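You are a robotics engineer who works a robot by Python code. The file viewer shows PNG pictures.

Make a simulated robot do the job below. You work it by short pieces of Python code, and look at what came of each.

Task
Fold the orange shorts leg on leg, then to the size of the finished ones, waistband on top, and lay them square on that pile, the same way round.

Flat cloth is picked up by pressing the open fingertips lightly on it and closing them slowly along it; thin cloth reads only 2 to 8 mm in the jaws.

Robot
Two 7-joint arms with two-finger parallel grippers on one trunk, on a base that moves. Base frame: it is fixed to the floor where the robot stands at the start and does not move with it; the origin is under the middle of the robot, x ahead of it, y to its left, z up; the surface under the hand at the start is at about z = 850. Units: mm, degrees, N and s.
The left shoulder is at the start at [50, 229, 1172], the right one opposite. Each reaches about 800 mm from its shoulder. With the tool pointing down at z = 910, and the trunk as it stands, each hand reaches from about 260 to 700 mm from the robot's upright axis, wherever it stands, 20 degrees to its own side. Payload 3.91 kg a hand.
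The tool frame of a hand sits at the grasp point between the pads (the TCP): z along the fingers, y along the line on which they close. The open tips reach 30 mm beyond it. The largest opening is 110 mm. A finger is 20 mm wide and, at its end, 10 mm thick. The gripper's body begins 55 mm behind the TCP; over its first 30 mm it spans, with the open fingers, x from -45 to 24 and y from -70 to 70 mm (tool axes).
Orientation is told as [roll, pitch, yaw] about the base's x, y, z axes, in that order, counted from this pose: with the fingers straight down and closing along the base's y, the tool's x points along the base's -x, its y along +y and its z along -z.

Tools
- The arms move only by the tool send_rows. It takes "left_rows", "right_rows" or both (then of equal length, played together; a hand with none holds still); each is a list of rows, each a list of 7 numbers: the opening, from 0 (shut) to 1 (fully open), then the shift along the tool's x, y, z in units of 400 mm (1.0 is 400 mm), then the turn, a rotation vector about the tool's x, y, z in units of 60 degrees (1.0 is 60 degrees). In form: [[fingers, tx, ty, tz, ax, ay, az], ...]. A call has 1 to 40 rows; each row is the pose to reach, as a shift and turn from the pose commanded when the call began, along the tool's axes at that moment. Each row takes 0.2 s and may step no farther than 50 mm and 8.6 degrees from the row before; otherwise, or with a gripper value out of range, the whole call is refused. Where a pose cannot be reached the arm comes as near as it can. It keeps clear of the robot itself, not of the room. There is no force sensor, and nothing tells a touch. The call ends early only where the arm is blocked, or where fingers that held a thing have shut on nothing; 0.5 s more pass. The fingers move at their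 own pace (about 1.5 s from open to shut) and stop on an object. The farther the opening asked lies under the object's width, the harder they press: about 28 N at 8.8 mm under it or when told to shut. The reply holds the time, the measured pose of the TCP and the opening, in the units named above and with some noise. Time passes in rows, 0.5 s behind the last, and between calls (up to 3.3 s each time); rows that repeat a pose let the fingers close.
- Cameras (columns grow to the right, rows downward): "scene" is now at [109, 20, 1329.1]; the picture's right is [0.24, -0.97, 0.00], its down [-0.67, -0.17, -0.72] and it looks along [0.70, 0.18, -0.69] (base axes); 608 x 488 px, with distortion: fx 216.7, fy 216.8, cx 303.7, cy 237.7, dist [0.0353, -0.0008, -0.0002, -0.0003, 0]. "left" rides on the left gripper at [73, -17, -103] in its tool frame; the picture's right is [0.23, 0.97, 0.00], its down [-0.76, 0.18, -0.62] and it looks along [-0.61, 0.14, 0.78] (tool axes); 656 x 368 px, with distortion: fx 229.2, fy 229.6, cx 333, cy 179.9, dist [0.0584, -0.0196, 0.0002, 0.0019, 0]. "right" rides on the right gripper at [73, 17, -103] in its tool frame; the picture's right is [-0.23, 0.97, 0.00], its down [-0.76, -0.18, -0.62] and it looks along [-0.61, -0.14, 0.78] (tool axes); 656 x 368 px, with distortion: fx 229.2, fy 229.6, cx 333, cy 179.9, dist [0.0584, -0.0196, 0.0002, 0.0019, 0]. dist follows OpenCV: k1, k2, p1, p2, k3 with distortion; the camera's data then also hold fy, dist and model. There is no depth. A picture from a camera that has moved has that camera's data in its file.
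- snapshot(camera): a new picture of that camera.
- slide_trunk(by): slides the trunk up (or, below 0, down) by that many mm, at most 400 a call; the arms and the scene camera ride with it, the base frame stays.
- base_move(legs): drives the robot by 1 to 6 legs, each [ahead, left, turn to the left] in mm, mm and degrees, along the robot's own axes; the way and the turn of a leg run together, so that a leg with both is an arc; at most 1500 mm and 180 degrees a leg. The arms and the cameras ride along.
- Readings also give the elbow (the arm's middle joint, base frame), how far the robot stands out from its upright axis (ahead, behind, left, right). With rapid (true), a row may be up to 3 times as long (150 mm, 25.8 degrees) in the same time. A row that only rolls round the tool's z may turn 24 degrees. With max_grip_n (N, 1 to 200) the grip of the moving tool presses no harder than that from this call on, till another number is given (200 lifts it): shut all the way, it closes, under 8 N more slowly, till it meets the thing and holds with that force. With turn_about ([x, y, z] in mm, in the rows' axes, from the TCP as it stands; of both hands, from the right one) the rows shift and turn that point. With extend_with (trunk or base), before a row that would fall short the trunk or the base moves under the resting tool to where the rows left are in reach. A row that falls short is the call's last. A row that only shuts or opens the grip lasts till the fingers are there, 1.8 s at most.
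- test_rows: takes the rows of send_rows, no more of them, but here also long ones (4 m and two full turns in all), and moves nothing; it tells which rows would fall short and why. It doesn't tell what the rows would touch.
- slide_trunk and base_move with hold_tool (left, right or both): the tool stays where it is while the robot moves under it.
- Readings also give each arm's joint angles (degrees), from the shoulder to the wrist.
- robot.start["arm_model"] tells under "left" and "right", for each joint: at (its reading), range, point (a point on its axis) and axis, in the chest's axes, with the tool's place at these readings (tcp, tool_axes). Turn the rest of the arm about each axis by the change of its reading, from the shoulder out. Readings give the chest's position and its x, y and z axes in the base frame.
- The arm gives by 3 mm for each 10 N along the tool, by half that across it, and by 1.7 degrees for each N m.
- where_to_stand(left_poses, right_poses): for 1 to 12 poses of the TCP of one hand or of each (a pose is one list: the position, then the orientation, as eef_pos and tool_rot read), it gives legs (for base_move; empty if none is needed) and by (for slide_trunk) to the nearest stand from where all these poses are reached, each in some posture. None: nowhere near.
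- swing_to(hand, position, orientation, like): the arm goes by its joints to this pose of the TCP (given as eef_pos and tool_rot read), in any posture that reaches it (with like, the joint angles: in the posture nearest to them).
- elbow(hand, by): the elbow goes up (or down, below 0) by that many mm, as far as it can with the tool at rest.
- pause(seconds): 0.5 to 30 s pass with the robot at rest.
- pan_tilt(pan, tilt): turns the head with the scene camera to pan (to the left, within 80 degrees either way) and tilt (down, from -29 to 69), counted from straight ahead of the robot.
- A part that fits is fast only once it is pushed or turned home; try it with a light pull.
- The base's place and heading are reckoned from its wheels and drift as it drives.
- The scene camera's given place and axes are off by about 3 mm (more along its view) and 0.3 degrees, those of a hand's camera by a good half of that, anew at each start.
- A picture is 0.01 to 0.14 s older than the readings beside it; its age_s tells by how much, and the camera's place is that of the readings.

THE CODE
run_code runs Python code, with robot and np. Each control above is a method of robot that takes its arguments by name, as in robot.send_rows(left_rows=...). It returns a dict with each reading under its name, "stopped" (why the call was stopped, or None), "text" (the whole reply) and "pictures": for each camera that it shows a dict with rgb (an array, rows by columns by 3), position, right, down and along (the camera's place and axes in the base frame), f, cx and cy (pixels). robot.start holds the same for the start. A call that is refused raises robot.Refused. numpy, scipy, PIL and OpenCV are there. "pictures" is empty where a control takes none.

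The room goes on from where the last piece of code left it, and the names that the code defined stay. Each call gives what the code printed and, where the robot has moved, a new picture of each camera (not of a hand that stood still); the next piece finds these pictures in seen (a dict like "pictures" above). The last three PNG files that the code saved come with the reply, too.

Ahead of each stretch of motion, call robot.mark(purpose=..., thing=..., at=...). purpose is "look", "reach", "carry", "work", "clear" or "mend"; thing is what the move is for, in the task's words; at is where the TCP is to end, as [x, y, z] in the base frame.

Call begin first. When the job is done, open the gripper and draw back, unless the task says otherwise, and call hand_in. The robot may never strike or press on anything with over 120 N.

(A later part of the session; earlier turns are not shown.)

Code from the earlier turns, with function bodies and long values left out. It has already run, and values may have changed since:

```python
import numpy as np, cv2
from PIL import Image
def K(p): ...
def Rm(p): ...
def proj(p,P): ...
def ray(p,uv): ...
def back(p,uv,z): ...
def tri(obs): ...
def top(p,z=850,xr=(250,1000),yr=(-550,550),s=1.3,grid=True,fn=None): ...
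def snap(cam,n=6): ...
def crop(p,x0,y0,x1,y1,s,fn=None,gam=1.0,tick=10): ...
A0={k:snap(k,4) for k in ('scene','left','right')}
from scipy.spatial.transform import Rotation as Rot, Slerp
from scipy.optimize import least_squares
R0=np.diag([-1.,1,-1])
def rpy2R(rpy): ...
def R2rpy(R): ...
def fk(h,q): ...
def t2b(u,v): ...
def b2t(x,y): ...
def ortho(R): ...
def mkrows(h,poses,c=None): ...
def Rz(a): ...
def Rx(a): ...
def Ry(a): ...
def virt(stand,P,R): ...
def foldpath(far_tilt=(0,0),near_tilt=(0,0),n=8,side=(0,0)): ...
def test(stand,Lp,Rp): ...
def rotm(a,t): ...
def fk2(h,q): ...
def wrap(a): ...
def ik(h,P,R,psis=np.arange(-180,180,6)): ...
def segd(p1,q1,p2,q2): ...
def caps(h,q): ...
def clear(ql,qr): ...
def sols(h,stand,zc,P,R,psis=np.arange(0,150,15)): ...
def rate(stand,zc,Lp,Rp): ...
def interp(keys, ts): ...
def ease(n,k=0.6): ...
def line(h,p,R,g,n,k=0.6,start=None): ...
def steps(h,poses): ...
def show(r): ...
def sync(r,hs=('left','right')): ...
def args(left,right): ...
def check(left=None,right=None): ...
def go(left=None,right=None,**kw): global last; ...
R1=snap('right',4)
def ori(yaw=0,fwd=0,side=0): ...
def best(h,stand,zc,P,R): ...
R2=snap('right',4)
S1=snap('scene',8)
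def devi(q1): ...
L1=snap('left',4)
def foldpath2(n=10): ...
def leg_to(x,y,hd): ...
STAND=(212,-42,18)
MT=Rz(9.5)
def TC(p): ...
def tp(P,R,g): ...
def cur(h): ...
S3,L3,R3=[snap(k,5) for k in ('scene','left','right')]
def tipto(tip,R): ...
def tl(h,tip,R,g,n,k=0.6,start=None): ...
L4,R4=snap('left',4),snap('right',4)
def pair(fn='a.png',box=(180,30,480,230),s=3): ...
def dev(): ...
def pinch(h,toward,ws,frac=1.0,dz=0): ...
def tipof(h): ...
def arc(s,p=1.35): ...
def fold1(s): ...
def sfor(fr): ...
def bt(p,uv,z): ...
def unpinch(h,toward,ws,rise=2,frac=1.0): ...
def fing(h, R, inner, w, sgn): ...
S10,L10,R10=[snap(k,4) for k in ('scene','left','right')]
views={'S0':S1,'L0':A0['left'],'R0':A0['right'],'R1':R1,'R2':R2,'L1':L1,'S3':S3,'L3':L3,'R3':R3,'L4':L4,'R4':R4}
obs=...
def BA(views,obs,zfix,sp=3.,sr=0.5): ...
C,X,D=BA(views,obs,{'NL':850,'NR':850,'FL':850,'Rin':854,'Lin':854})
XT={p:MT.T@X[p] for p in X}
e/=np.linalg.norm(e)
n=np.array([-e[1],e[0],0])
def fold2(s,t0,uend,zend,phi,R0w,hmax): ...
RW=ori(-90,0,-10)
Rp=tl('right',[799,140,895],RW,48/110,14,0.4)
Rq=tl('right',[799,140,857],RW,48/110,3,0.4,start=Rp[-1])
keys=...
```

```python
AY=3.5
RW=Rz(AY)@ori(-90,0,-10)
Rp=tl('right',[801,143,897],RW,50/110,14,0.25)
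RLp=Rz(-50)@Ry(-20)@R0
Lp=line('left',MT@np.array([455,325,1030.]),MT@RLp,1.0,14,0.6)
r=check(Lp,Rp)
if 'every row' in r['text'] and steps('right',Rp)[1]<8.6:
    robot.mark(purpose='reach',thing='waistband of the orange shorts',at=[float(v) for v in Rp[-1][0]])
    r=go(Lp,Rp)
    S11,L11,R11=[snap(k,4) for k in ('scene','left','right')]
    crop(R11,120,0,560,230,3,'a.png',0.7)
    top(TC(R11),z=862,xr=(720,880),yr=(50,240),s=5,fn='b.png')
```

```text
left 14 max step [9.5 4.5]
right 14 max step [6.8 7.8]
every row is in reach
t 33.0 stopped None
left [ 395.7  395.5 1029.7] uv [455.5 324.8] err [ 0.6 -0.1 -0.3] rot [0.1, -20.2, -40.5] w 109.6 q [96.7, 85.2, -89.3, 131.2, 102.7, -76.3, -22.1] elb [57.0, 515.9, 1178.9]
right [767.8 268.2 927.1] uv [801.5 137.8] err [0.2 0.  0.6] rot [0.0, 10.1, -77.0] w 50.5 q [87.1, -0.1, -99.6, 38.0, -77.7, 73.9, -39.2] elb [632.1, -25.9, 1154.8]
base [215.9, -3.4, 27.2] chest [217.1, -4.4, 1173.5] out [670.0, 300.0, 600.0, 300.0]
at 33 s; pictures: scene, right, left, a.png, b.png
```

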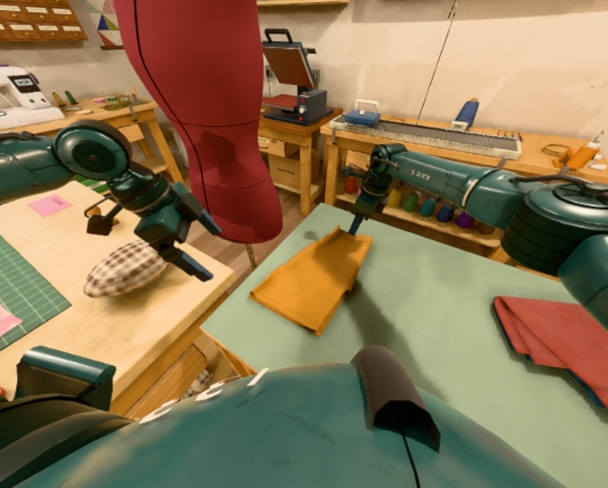

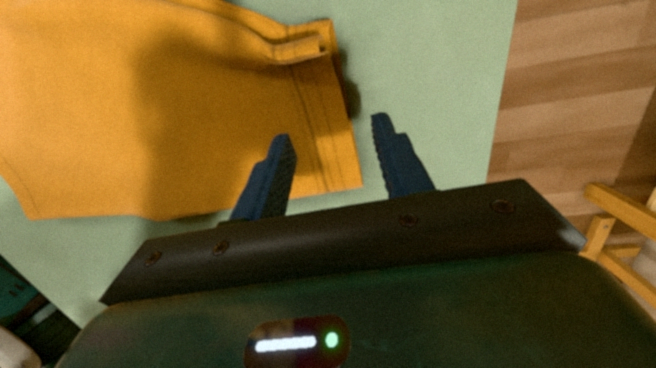

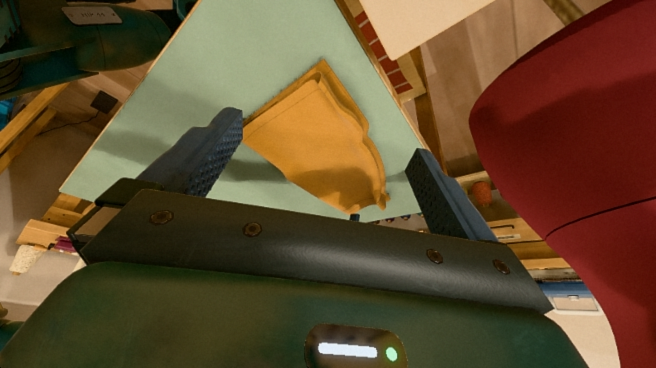

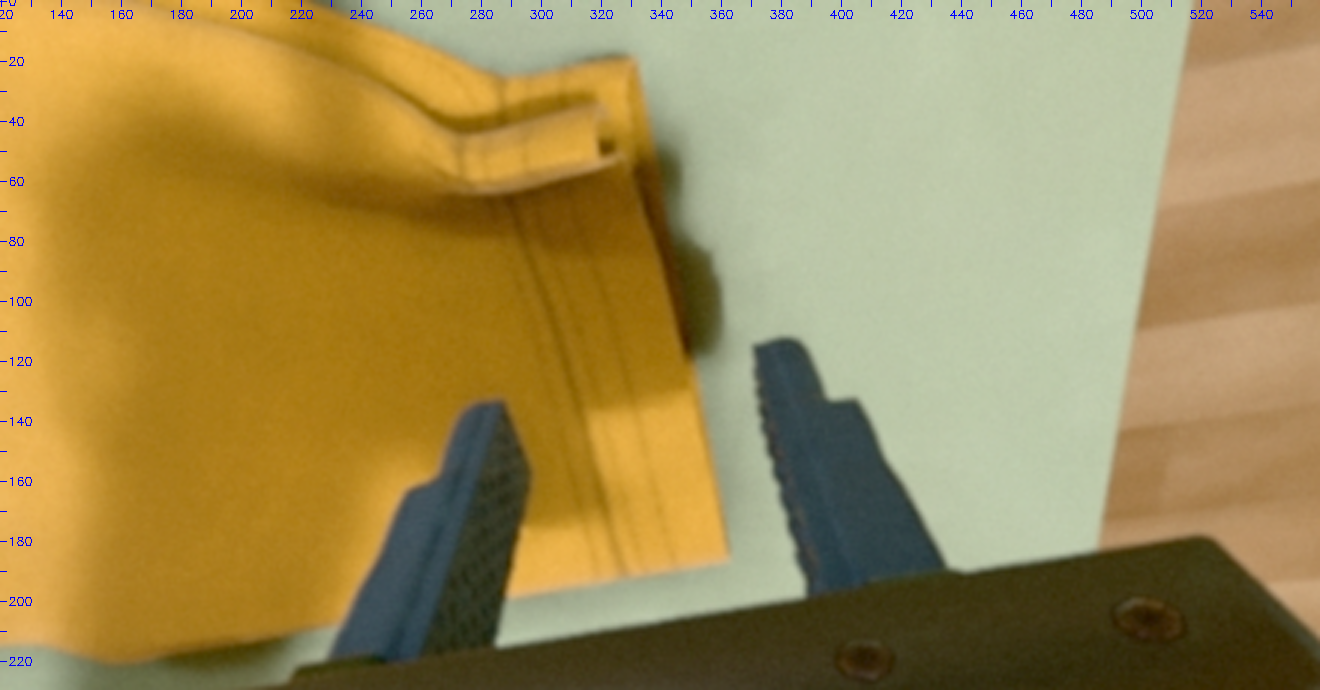

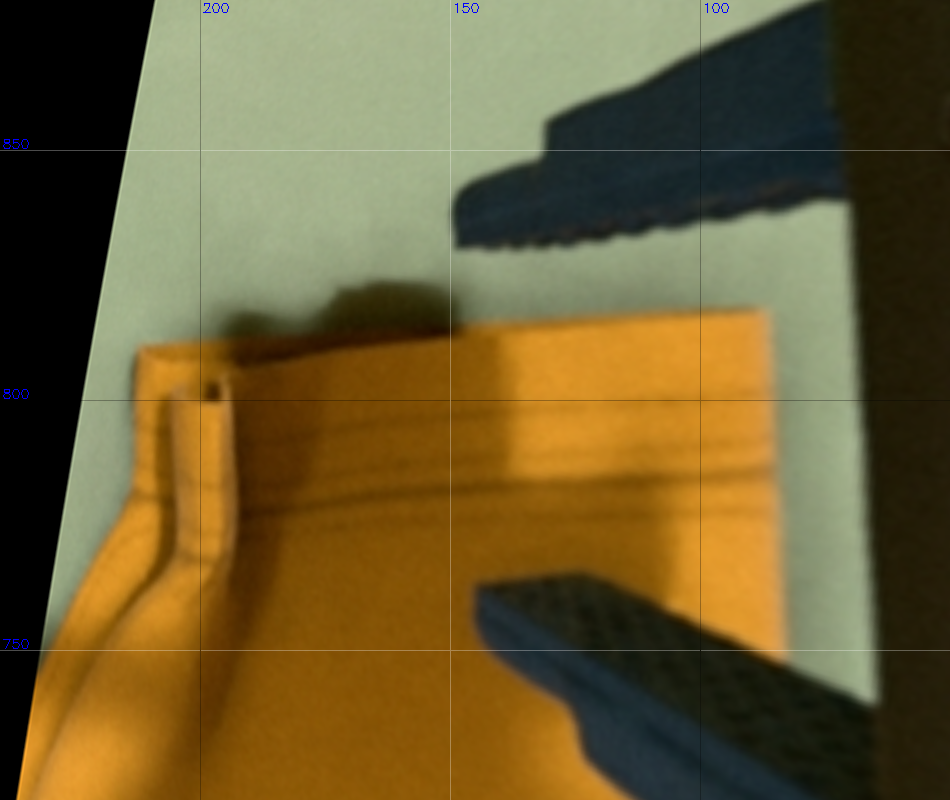

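```python
def RWt(t): return Rz(AY)@Ry(t)@ori(-90,0,-10)
U=[1,0,0]
goal=fing('right',RWt(5),[771,141.5,856],50,U)
Rp=line('right',*goal,5,0.9)
ws=[45,40,35,30,25,20,15,0,0,0]
Rc=[fing('right',RWt(min(np.degrees(np.arcsin(4.4/max(w,8))),9)),[771,141.5,856],max(w,8),U) for w in ws]
Rc=[(p,R_,w/110) for (p,R_,_),w in zip(Rc,ws)]
r=check(right=Rp+Rc)
if 'every row' in r['text']:
    robot.mark(purpose='reach',thing='waistband of the orange shorts',at=[float(v) for v in Rp[-1][0]])
    r=go(right=Rp);o=dev();crop(o['right'],180,0,480,230,4,'a.png',0.6)
```

```text
right 15 max step [12.9  1.5]
every row is in reach
t 34.5 stopped None
left [ 395.8  395.3 1029.6] uv [455.6 324.6] err [ 0.7 -0.3 -0.4] rot [0.1, -20.2, -40.4] w 109.6 q [96.7, 85.2, -89.4, 131.1, 102.7, -76.3, -22.0] elb [57.0, 515.9, 1178.9]
right [765.2 267.8 884.4] uv [798.9 137.8] err [ 0.2 -0.1  1.1] rot [-5.0, 9.9, -77.8] w 50.5 q [81.3, -7.7, -98.3, 20.6, -75.4, 76.4, -49.1] elb [605.9, 6.1, 1125.0]
base [215.9, -3.5, 27.2] chest [217.1, -4.5, 1173.5] out [680.0, 300.0, 600.0, 300.0]
left dev [ 0.7 -1.  -0.4]
right dev [0.5 0.2 1.7]
at 34 s; pictures: scene, right, a.png
```

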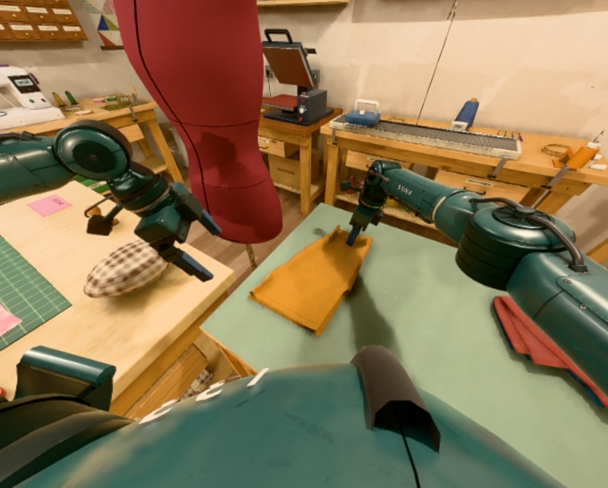

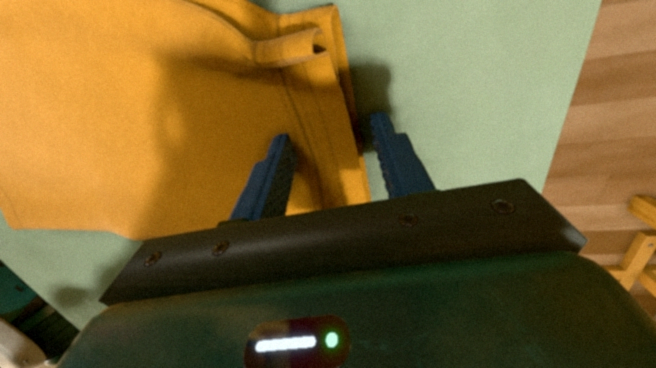

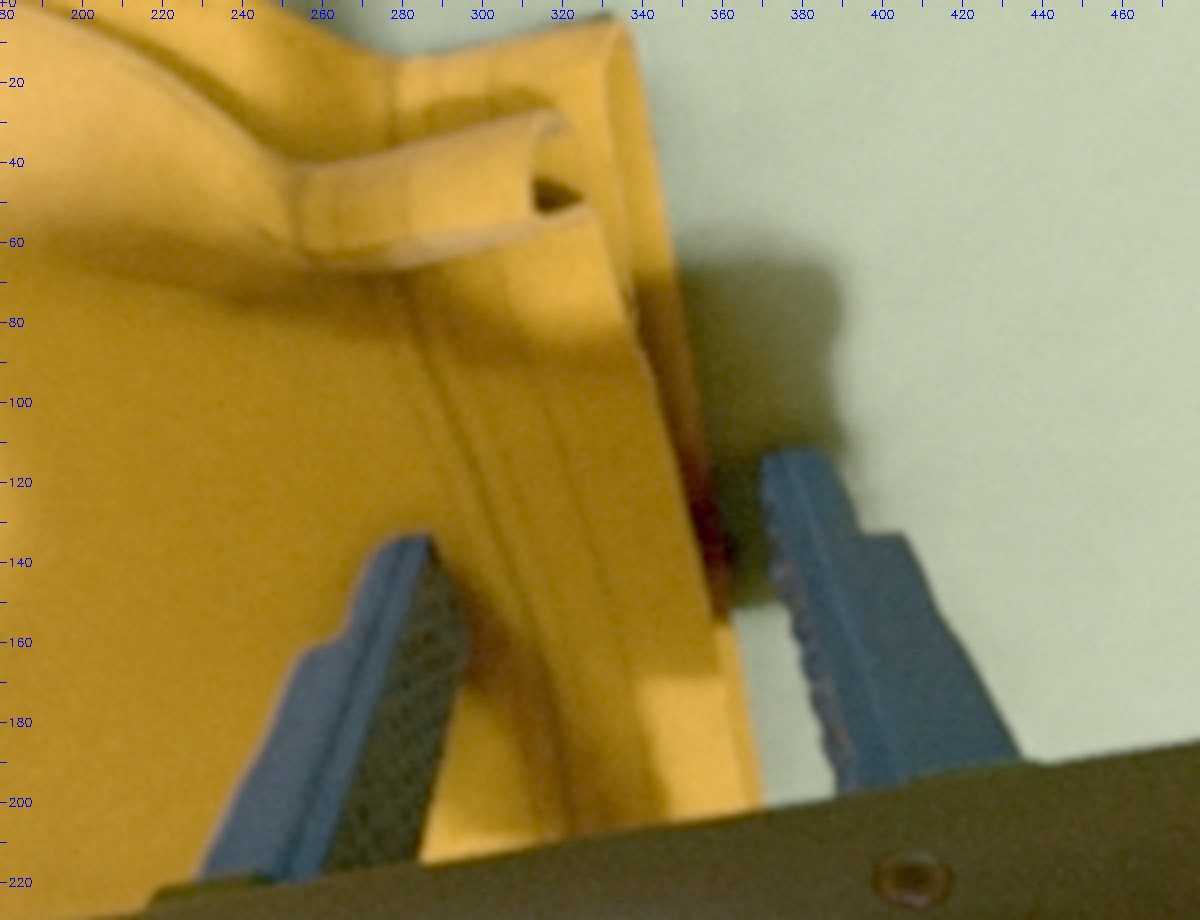

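```python
ws=[45,40,35,30,25,20,15,0,0,0]
Rc=[fing('right',RWt(min(np.degrees(np.arcsin(4.4/max(w,8))),8)),[771,141.5,855.2],max(w,8),U) for w in ws]
Rc=[(p,R_,w/110) for (p,R_,_),w in zip(Rc,ws)]
r=check(right=Rc)
if 'every row' in r['text']:
    robot.mark(purpose='work',thing='pinch the waistband of the orange shorts',at=[float(v) for v in Rc[-1][0]])
    r=go(right=Rc);o=dev();crop(o['right'],180,0,480,230,4,'a.png',0.6)
    S12=snap('scene',4);crop(S12,230,200,400,350,6,'b.png',0.8)
```

```text
right 10 max step [3.5 0.9]
every row is in reach
t 36.7 stopped None
left [ 395.   395.3 1029.9] uv [454.8 324.7] err [-0.1 -0.3 -0.1] rot [0.0, -20.2, -40.4] w 109.6 q [96.7, 85.4, -89.3, 131.2, 102.7, -76.4, -22.0] elb [56.1, 516.0, 1179.0]
right [746.4 263.7 885.8] uv [779.7 136.9] err [0.3 0.1 1.9] rot [-8.3, 10.1, -78.3] w 9.2 q [81.7, -3.6, -97.8, 29.7, -74.7, 77.3, -44.2] elb [619.1, -11.2, 1126.1]
base [215.9, -3.4, 27.2] chest [217.1, -4.5, 1173.5] out [660.0, 300.0, 600.0, 300.0]
left dev [-0.1 -0.9 -0.2]
right dev [1.3 0.1 2.4]
at 37 s; pictures: scene, right, a.png, b.png
```

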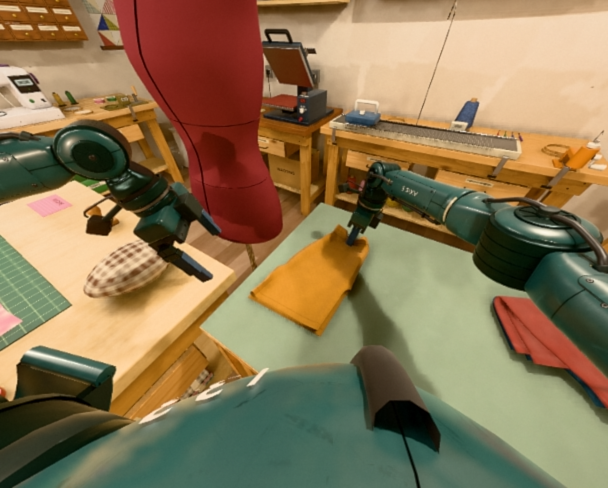

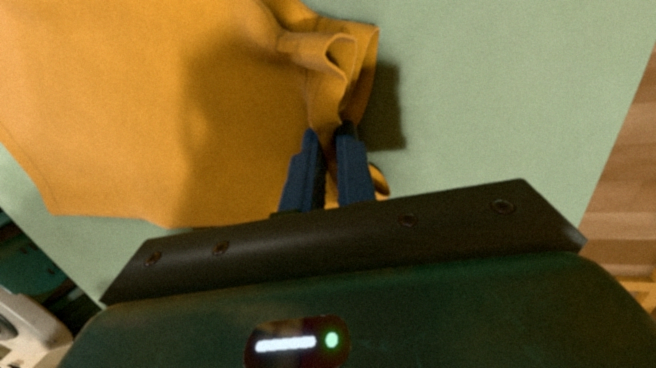

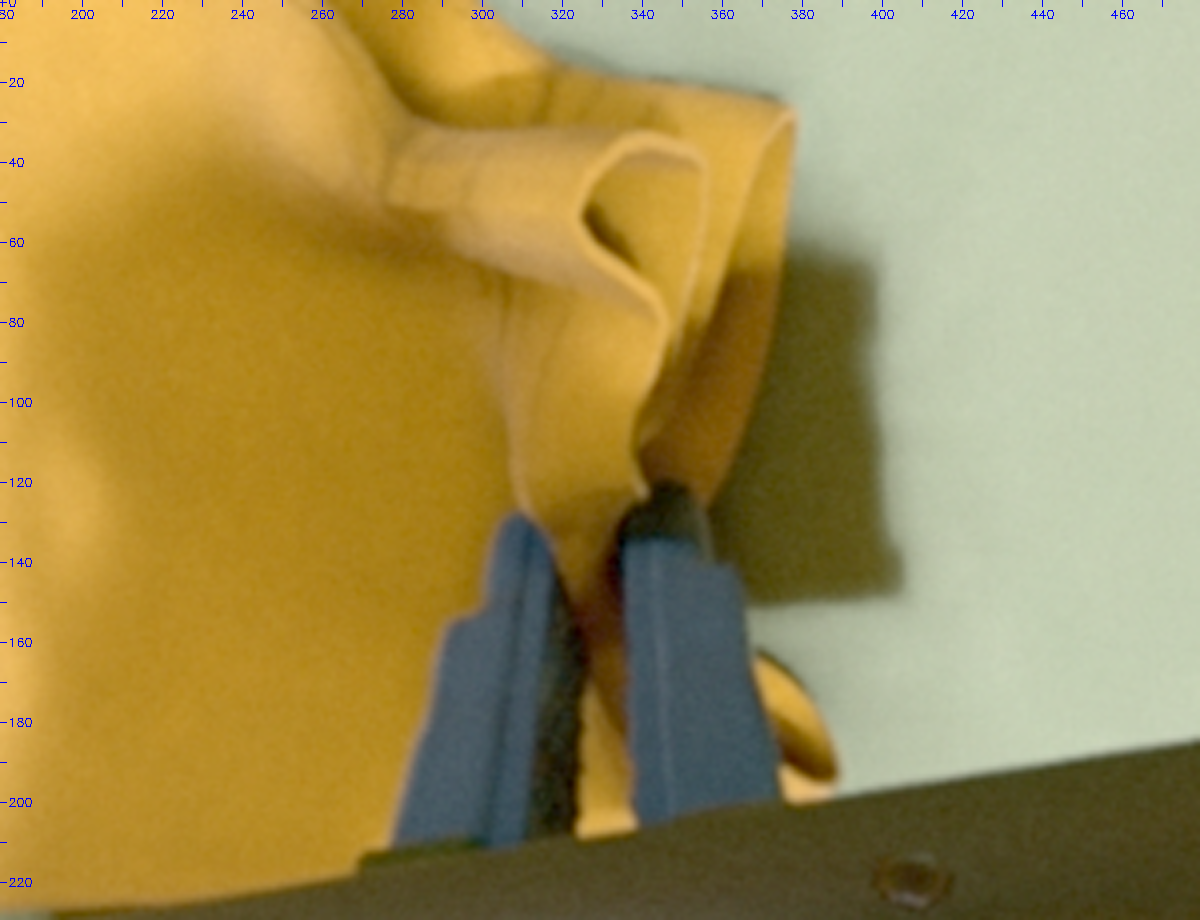

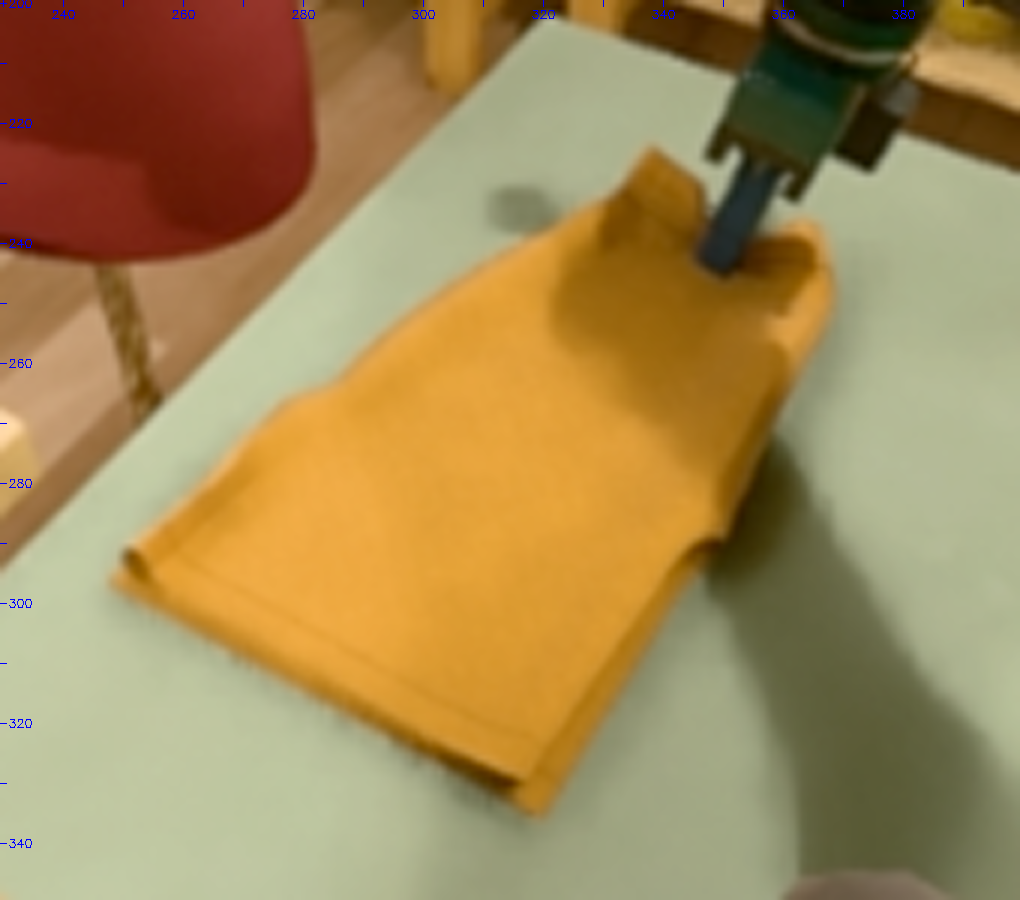

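```python
t0=np.array([771,141.5,855.2]);ax=np.array([np.cos(np.radians(AY)),np.sin(np.radians(AY)),0])
def f2(s,D=305,zend=870,hmax=132):
    x,z=arc(s,1.45);f=(x+1)/2
    p,R_,_=fing('right',RWt(8-30*f),t0-ax*D*f+[0,0,z*hmax+(zend-t0[2])*f],8,U);return p,R_,0
ss=np.linspace(0,1,401);pp=np.array([f2(s)[0] for s in ss]);cl=np.r_[0,np.cumsum(np.linalg.norm(np.diff(pp,axis=0),axis=1))];print(cl[-1])
Ra=[f2(s) for s in sfor(0.42*ease(10,0.5))]
Rb=[f2(s) for s in sfor(0.42+0.58*ease(13,0.5))]
r=check(right=Ra+Rb)
if 'every row' in r['text']:
    robot.mark(purpose='work',thing='fold the waistband of the orange shorts over the legs',at=[float(v) for v in Rb[-1][0]])
    r=go(right=Ra)
    S13,L13,R13=[snap(k,4) for k in ('scene','left','right')]
    crop(S13,220,180,420,350,6,'a.png',0.8);crop(L13,200,30,450,230,5,'b.png',0.7)
```

```text
434.2357709605716
right 23 max step [24.9  2. ]
every row is in reach
t 39.1 stopped None
left [ 395.   395.4 1029.9] uv [454.8 324.8] err [-0.1 -0.2 -0.1] rot [0.0, -20.2, -40.3] w 109.6 q [96.4, 85.4, -89.6, 131.3, 102.4, -76.0, -22.1] elb [55.8, 516.1, 1181.0]
right [ 625.9  235.6 1012. ] uv [656.2 129.1] err [ 0.2 -0.2  0.3] rot [3.6, 9.9, -76.5] w 8.4 q [101.4, 13.6, -100.4, 88.8, -81.9, 72.6, -1.8] elb [658.1, -96.0, 1233.1]
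base [215.9, -3.4, 27.2] chest [217.3, -4.6, 1176.2] out [530.0, 300.0, 600.0, 340.0]
at 39 s; pictures: scene, right, a.png, b.png
```

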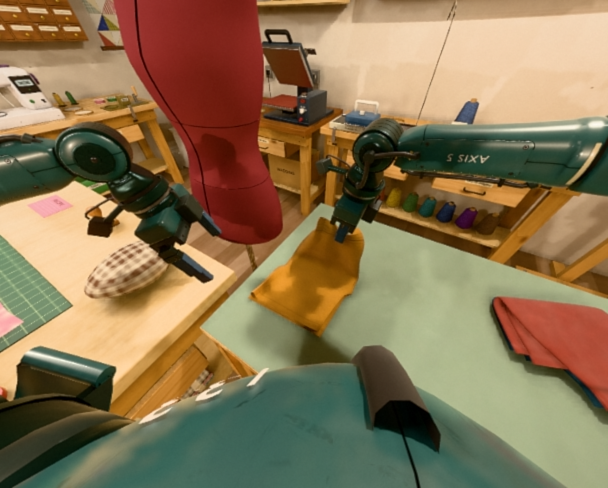

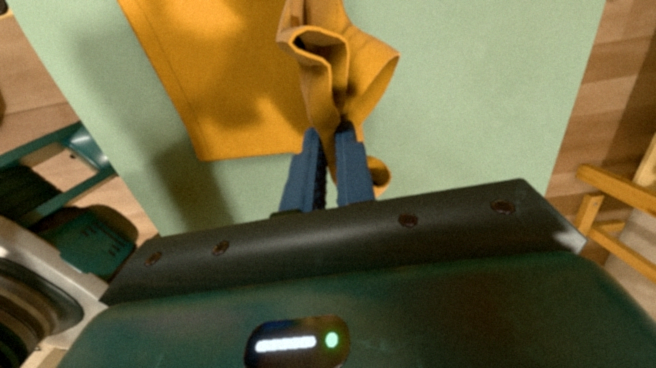

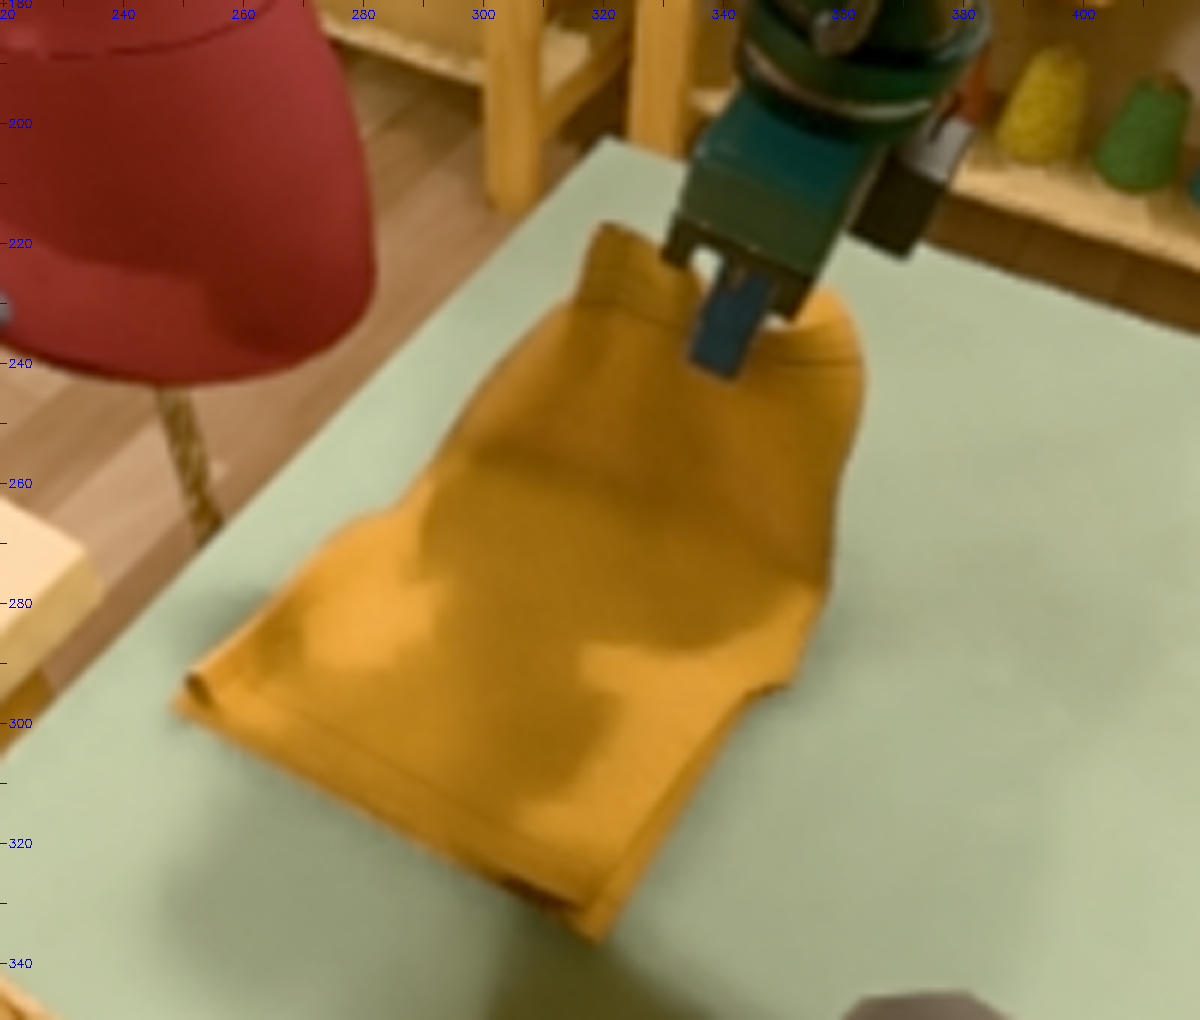

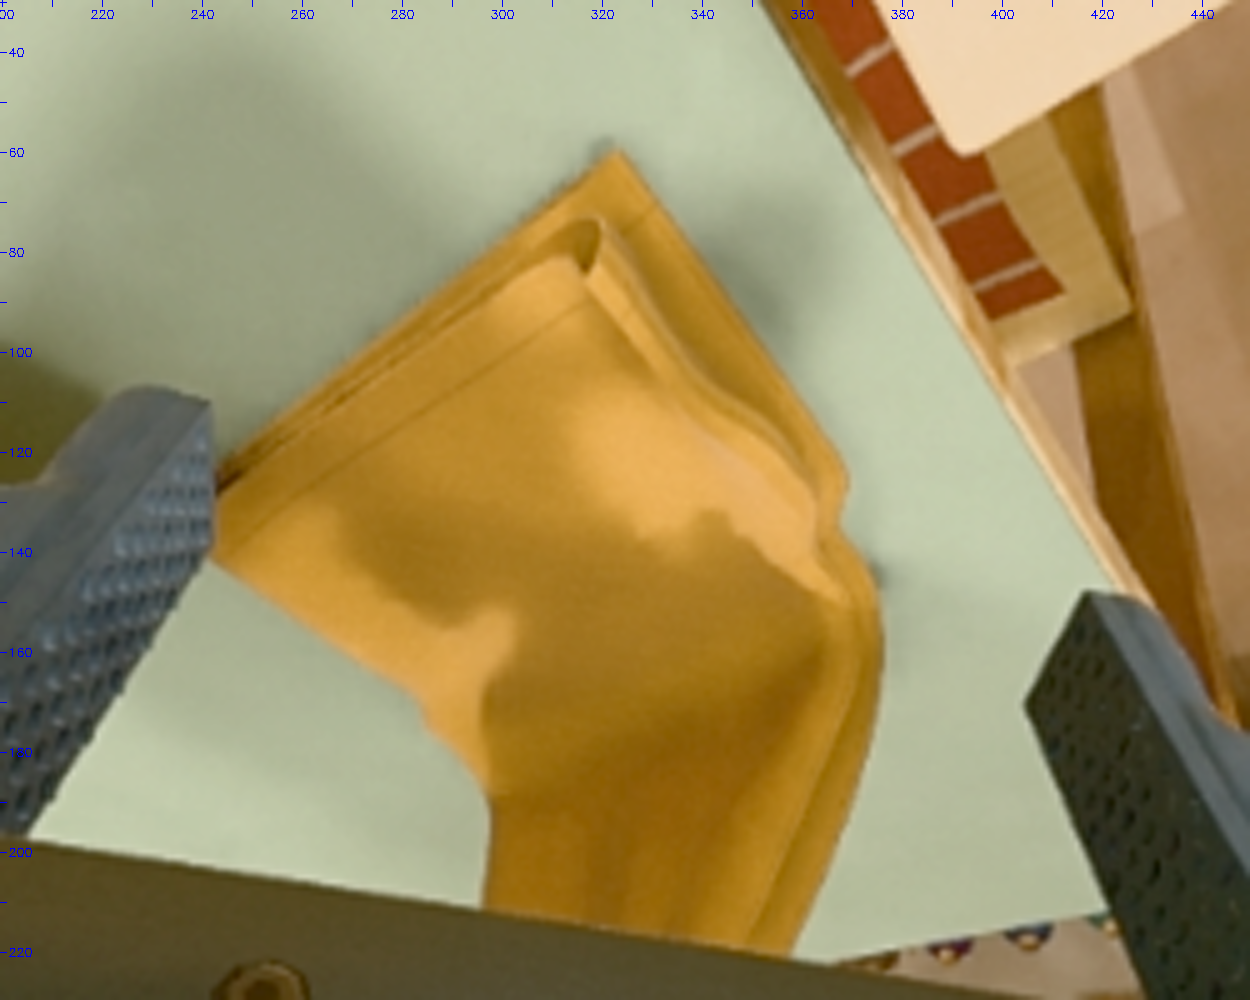

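```python
Rb=[f2(s) for s in sfor(0.42+0.51*ease(12,0.5))]
r=go(right=Rb)
S14,L14,R14=[snap(k,4) for k in ('scene','left','right')]
crop(S14,220,220,420,370,6,'a.png',0.8);crop(L14,200,10,450,210,5,'b.png',0.7);crop(R14,100,0,656,230,3,'c.png',0.7)
print(tipof('right'))
```

```text
t 42.1 stopped None
left [ 395.2  395.3 1029.9] uv [455.  324.7] err [ 0.1 -0.3 -0.1] rot [0.0, -20.2, -40.4] w 109.6 q [96.5, 85.4, -89.5, 131.3, 102.5, -76.1, -22.1] elb [55.8, 516.1, 1181.0]
right [445.5 193.9 927.3] uv [471.4 117.7] err [-0.  -0.3  0.7] rot [20.9, 9.6, -73.6] w 8.1 q [102.5, -5.5, -112.0, 119.8, -112.6, 73.4, 53.8] elb [612.0, -5.0, 1235.1]
base [215.9, -3.4, 27.2] chest [217.4, -4.5, 1175.4] out [420.0, 300.0, 600.0, 300.0]
[481.64184464 123.80209706 898.9915412 ]
at 42 s; pictures: scene, right, a.png, b.png, c.png
```

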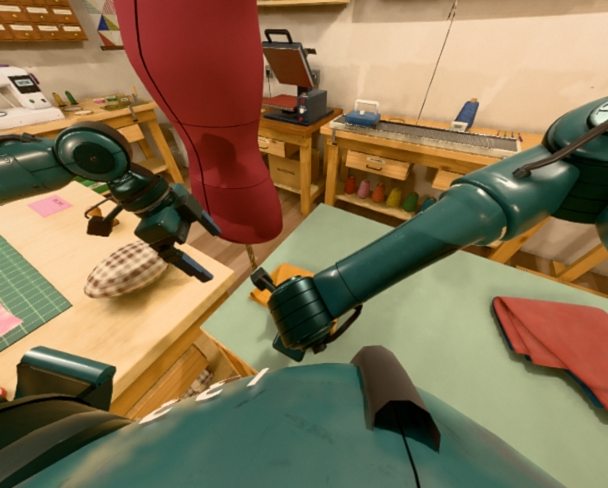

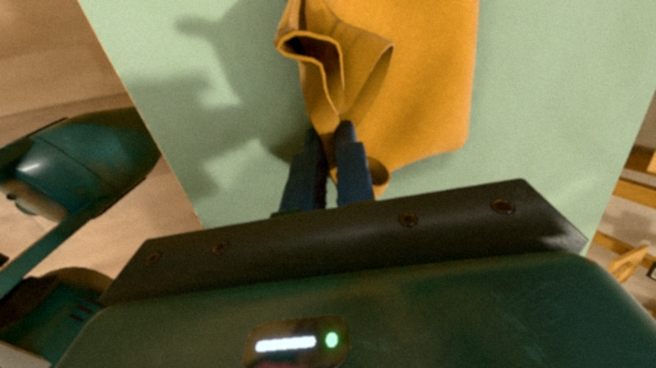

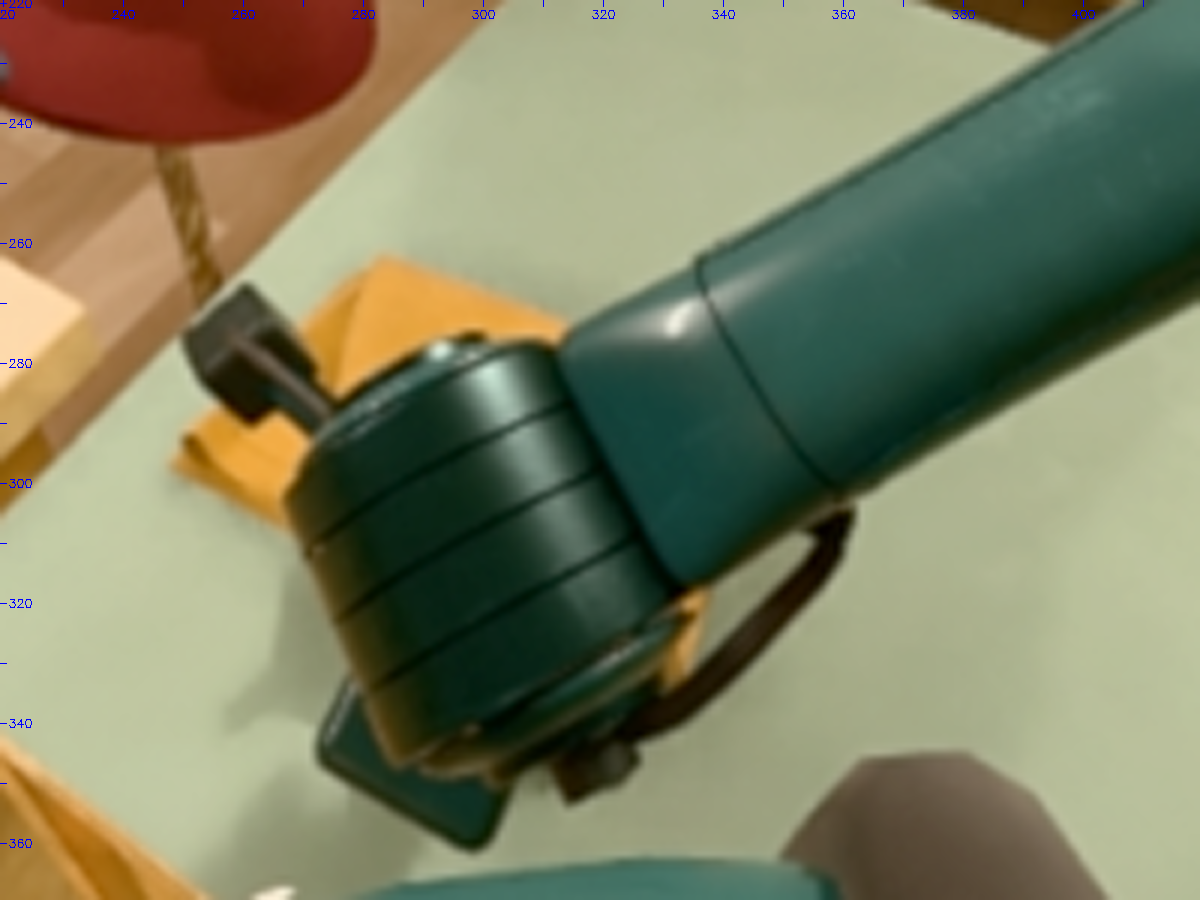

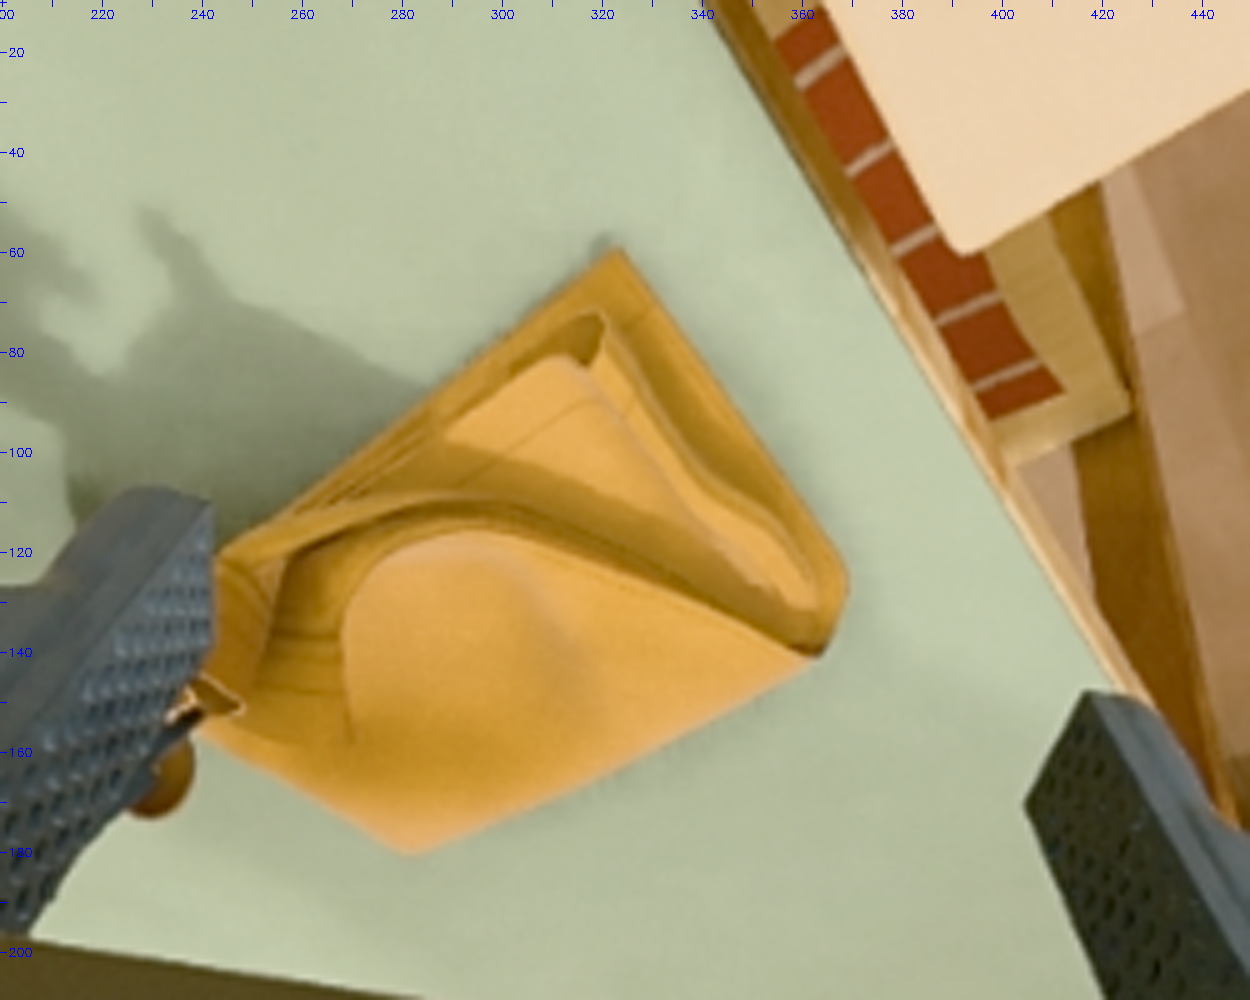

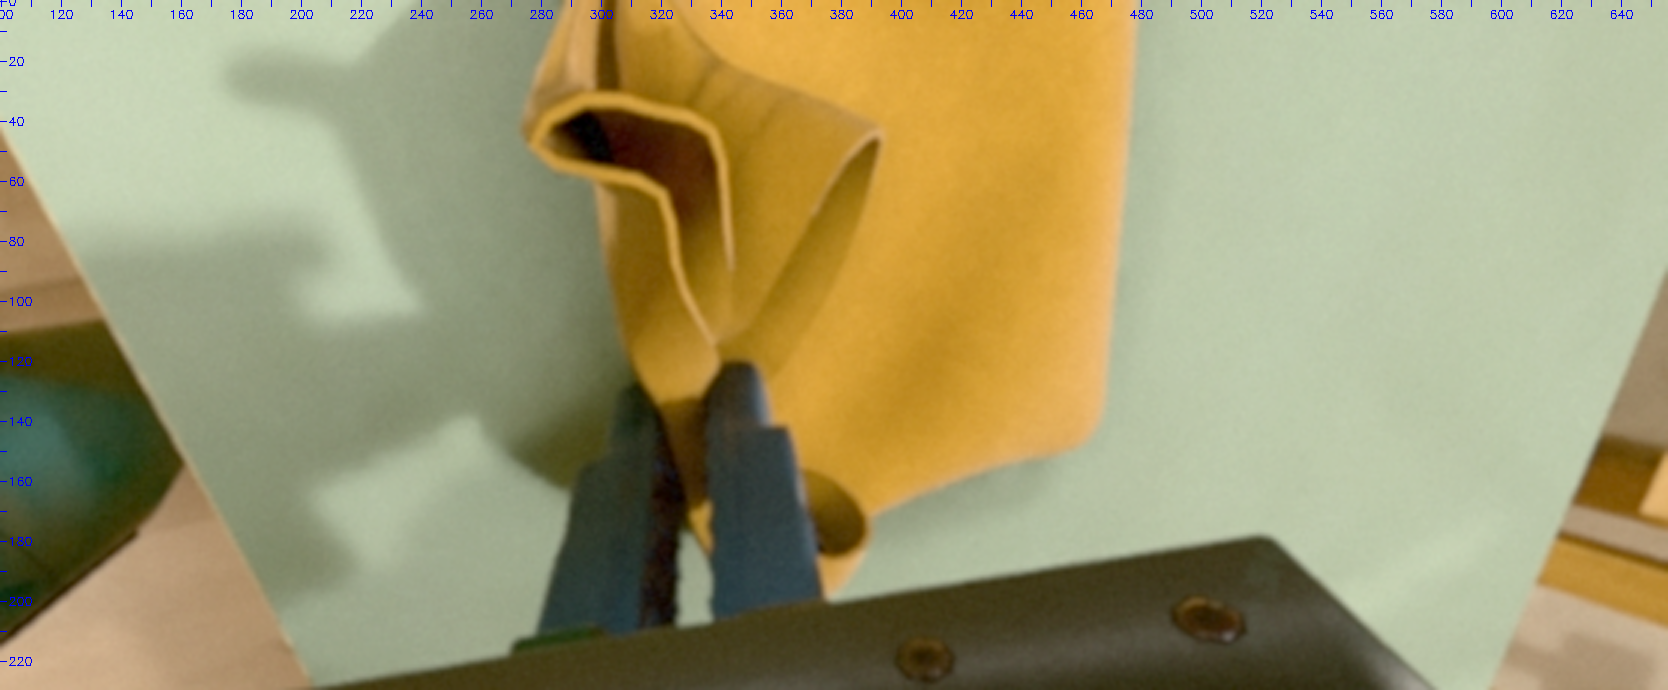

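```python
print('R fold',bt(R14,[(478,2),(473,70),(467,143)],862).tolist(),'spine',bt(R14,[(440,152),(395,167)],868).tolist())
print('L fold',bt(L14,[(363,141),(282,180)],860).tolist(),'hem',bt(L14,[(323,59)],853).tolist())
print('S fold',bt(S14,[(283,262),(313,272)],872).tolist(),bt(S14,[(248,297)],862).tolist())
a=top(TC(R14),z=864,xr=(400,680),yr=(20,320),s=3);b=top(TC(L14),z=858,xr=(400,680),yr=(20,320),s=3)
Image.fromarray(np.hstack([a,b])).save('a.png')
```

```text
R fold [[625.3, 189.1, 862.0], [627.6, 141.3, 862.0], [629.5, 74.0, 862.0]] spine [[593.0, 76.5, 868.0], [544.8, 75.4, 868.0]]
L fold [[607.4, 249.6, 860.0], [620.7, 46.7, 860.0]] hem [[474.9, 277.6, 853.0]]
S fold [[606.1, 261.3, 872.0], [620.0, 174.5, 872.0]] [[478.9, 274.7, 862.0]]
at 42 s; pictures: a.png
```

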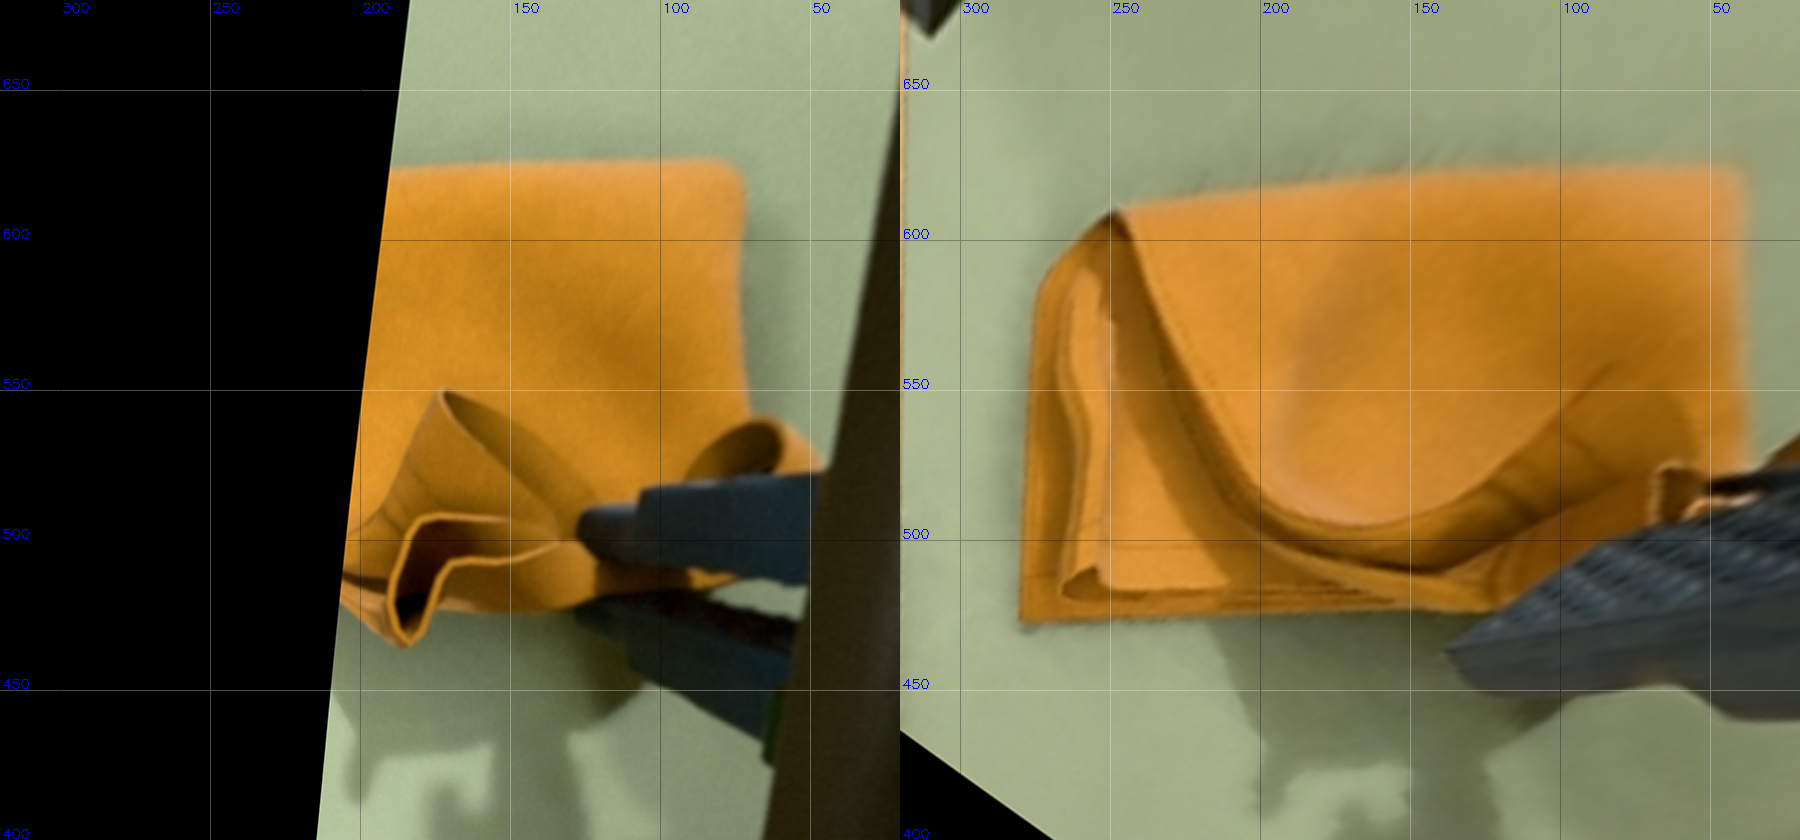

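```python
s_now=sfor(0.93)
Rb=[f2(s_now+(1-s_now)*k,D=305+4*k,zend=869) for k in (0.4,0.8,1.0)]
pe,Re,_=Rb[-1];far=MT.T@(pe+30*Re[:,2])+ax*4;print(far)
NU=[-1,0,0]
Ro=[fing('right',RWt(t),far+[0,0,dz],w,NU) for t,dz,w in [(-20,0.5,18),(-17,1,30),(-14,2,42),(-11,3,54),(-9,3,62)]]
Rs=[fing('right',RWt(-9+i),far-ax*d+[0,0,dz],w,NU) for i,(d,dz,w) in enumerate([(8,0,55),(18,-2,47),(28,-4,39),(38,-5,32),(48,-6,27),(56,-3,24),(58,15,24),(50,45,24)])]
r=check(right=Rb+Ro+Rs)
if 'every row' in r['text']:
    r=go(right=Rb+Ro)
    S15,L15,R15=[snap(k,4) for k in ('scene','left','right')]
    crop(L15,150,10,400,210,5,'b.png',0.7);crop(R15,100,0,656,230,3,'c.png',0.7)
```

```text
[470.27070436 123.10660832 870.49842637]
right 16 max step [31.4  3. ]
every row is in reach
t 44.1 stopped None
left [ 395.   395.4 1029.9] uv [454.8 324.8] err [-0.1 -0.2 -0.1] rot [0.0, -20.2, -40.3] w 109.6 q [96.5, 85.4, -89.5, 131.3, 102.5, -76.1, -22.1] elb [55.8, 516.1, 1181.0]
right [410.4 186.8 898.4] uv [435.6 116.5] err [0.1 0.8 0.6] rot [9.1, 9.7, -75.5] w 62.4 q [95.9, -4.7, -111.9, 118.3, -109.9, 68.0, 51.9] elb [619.1, -6.1, 1199.9]
base [215.9, -3.4, 27.2] chest [217.3, -4.4, 1175.4] out [420.0, 300.0, 600.0, 300.0]
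at 44 s; pictures: scene, right, b.png, c.png
```

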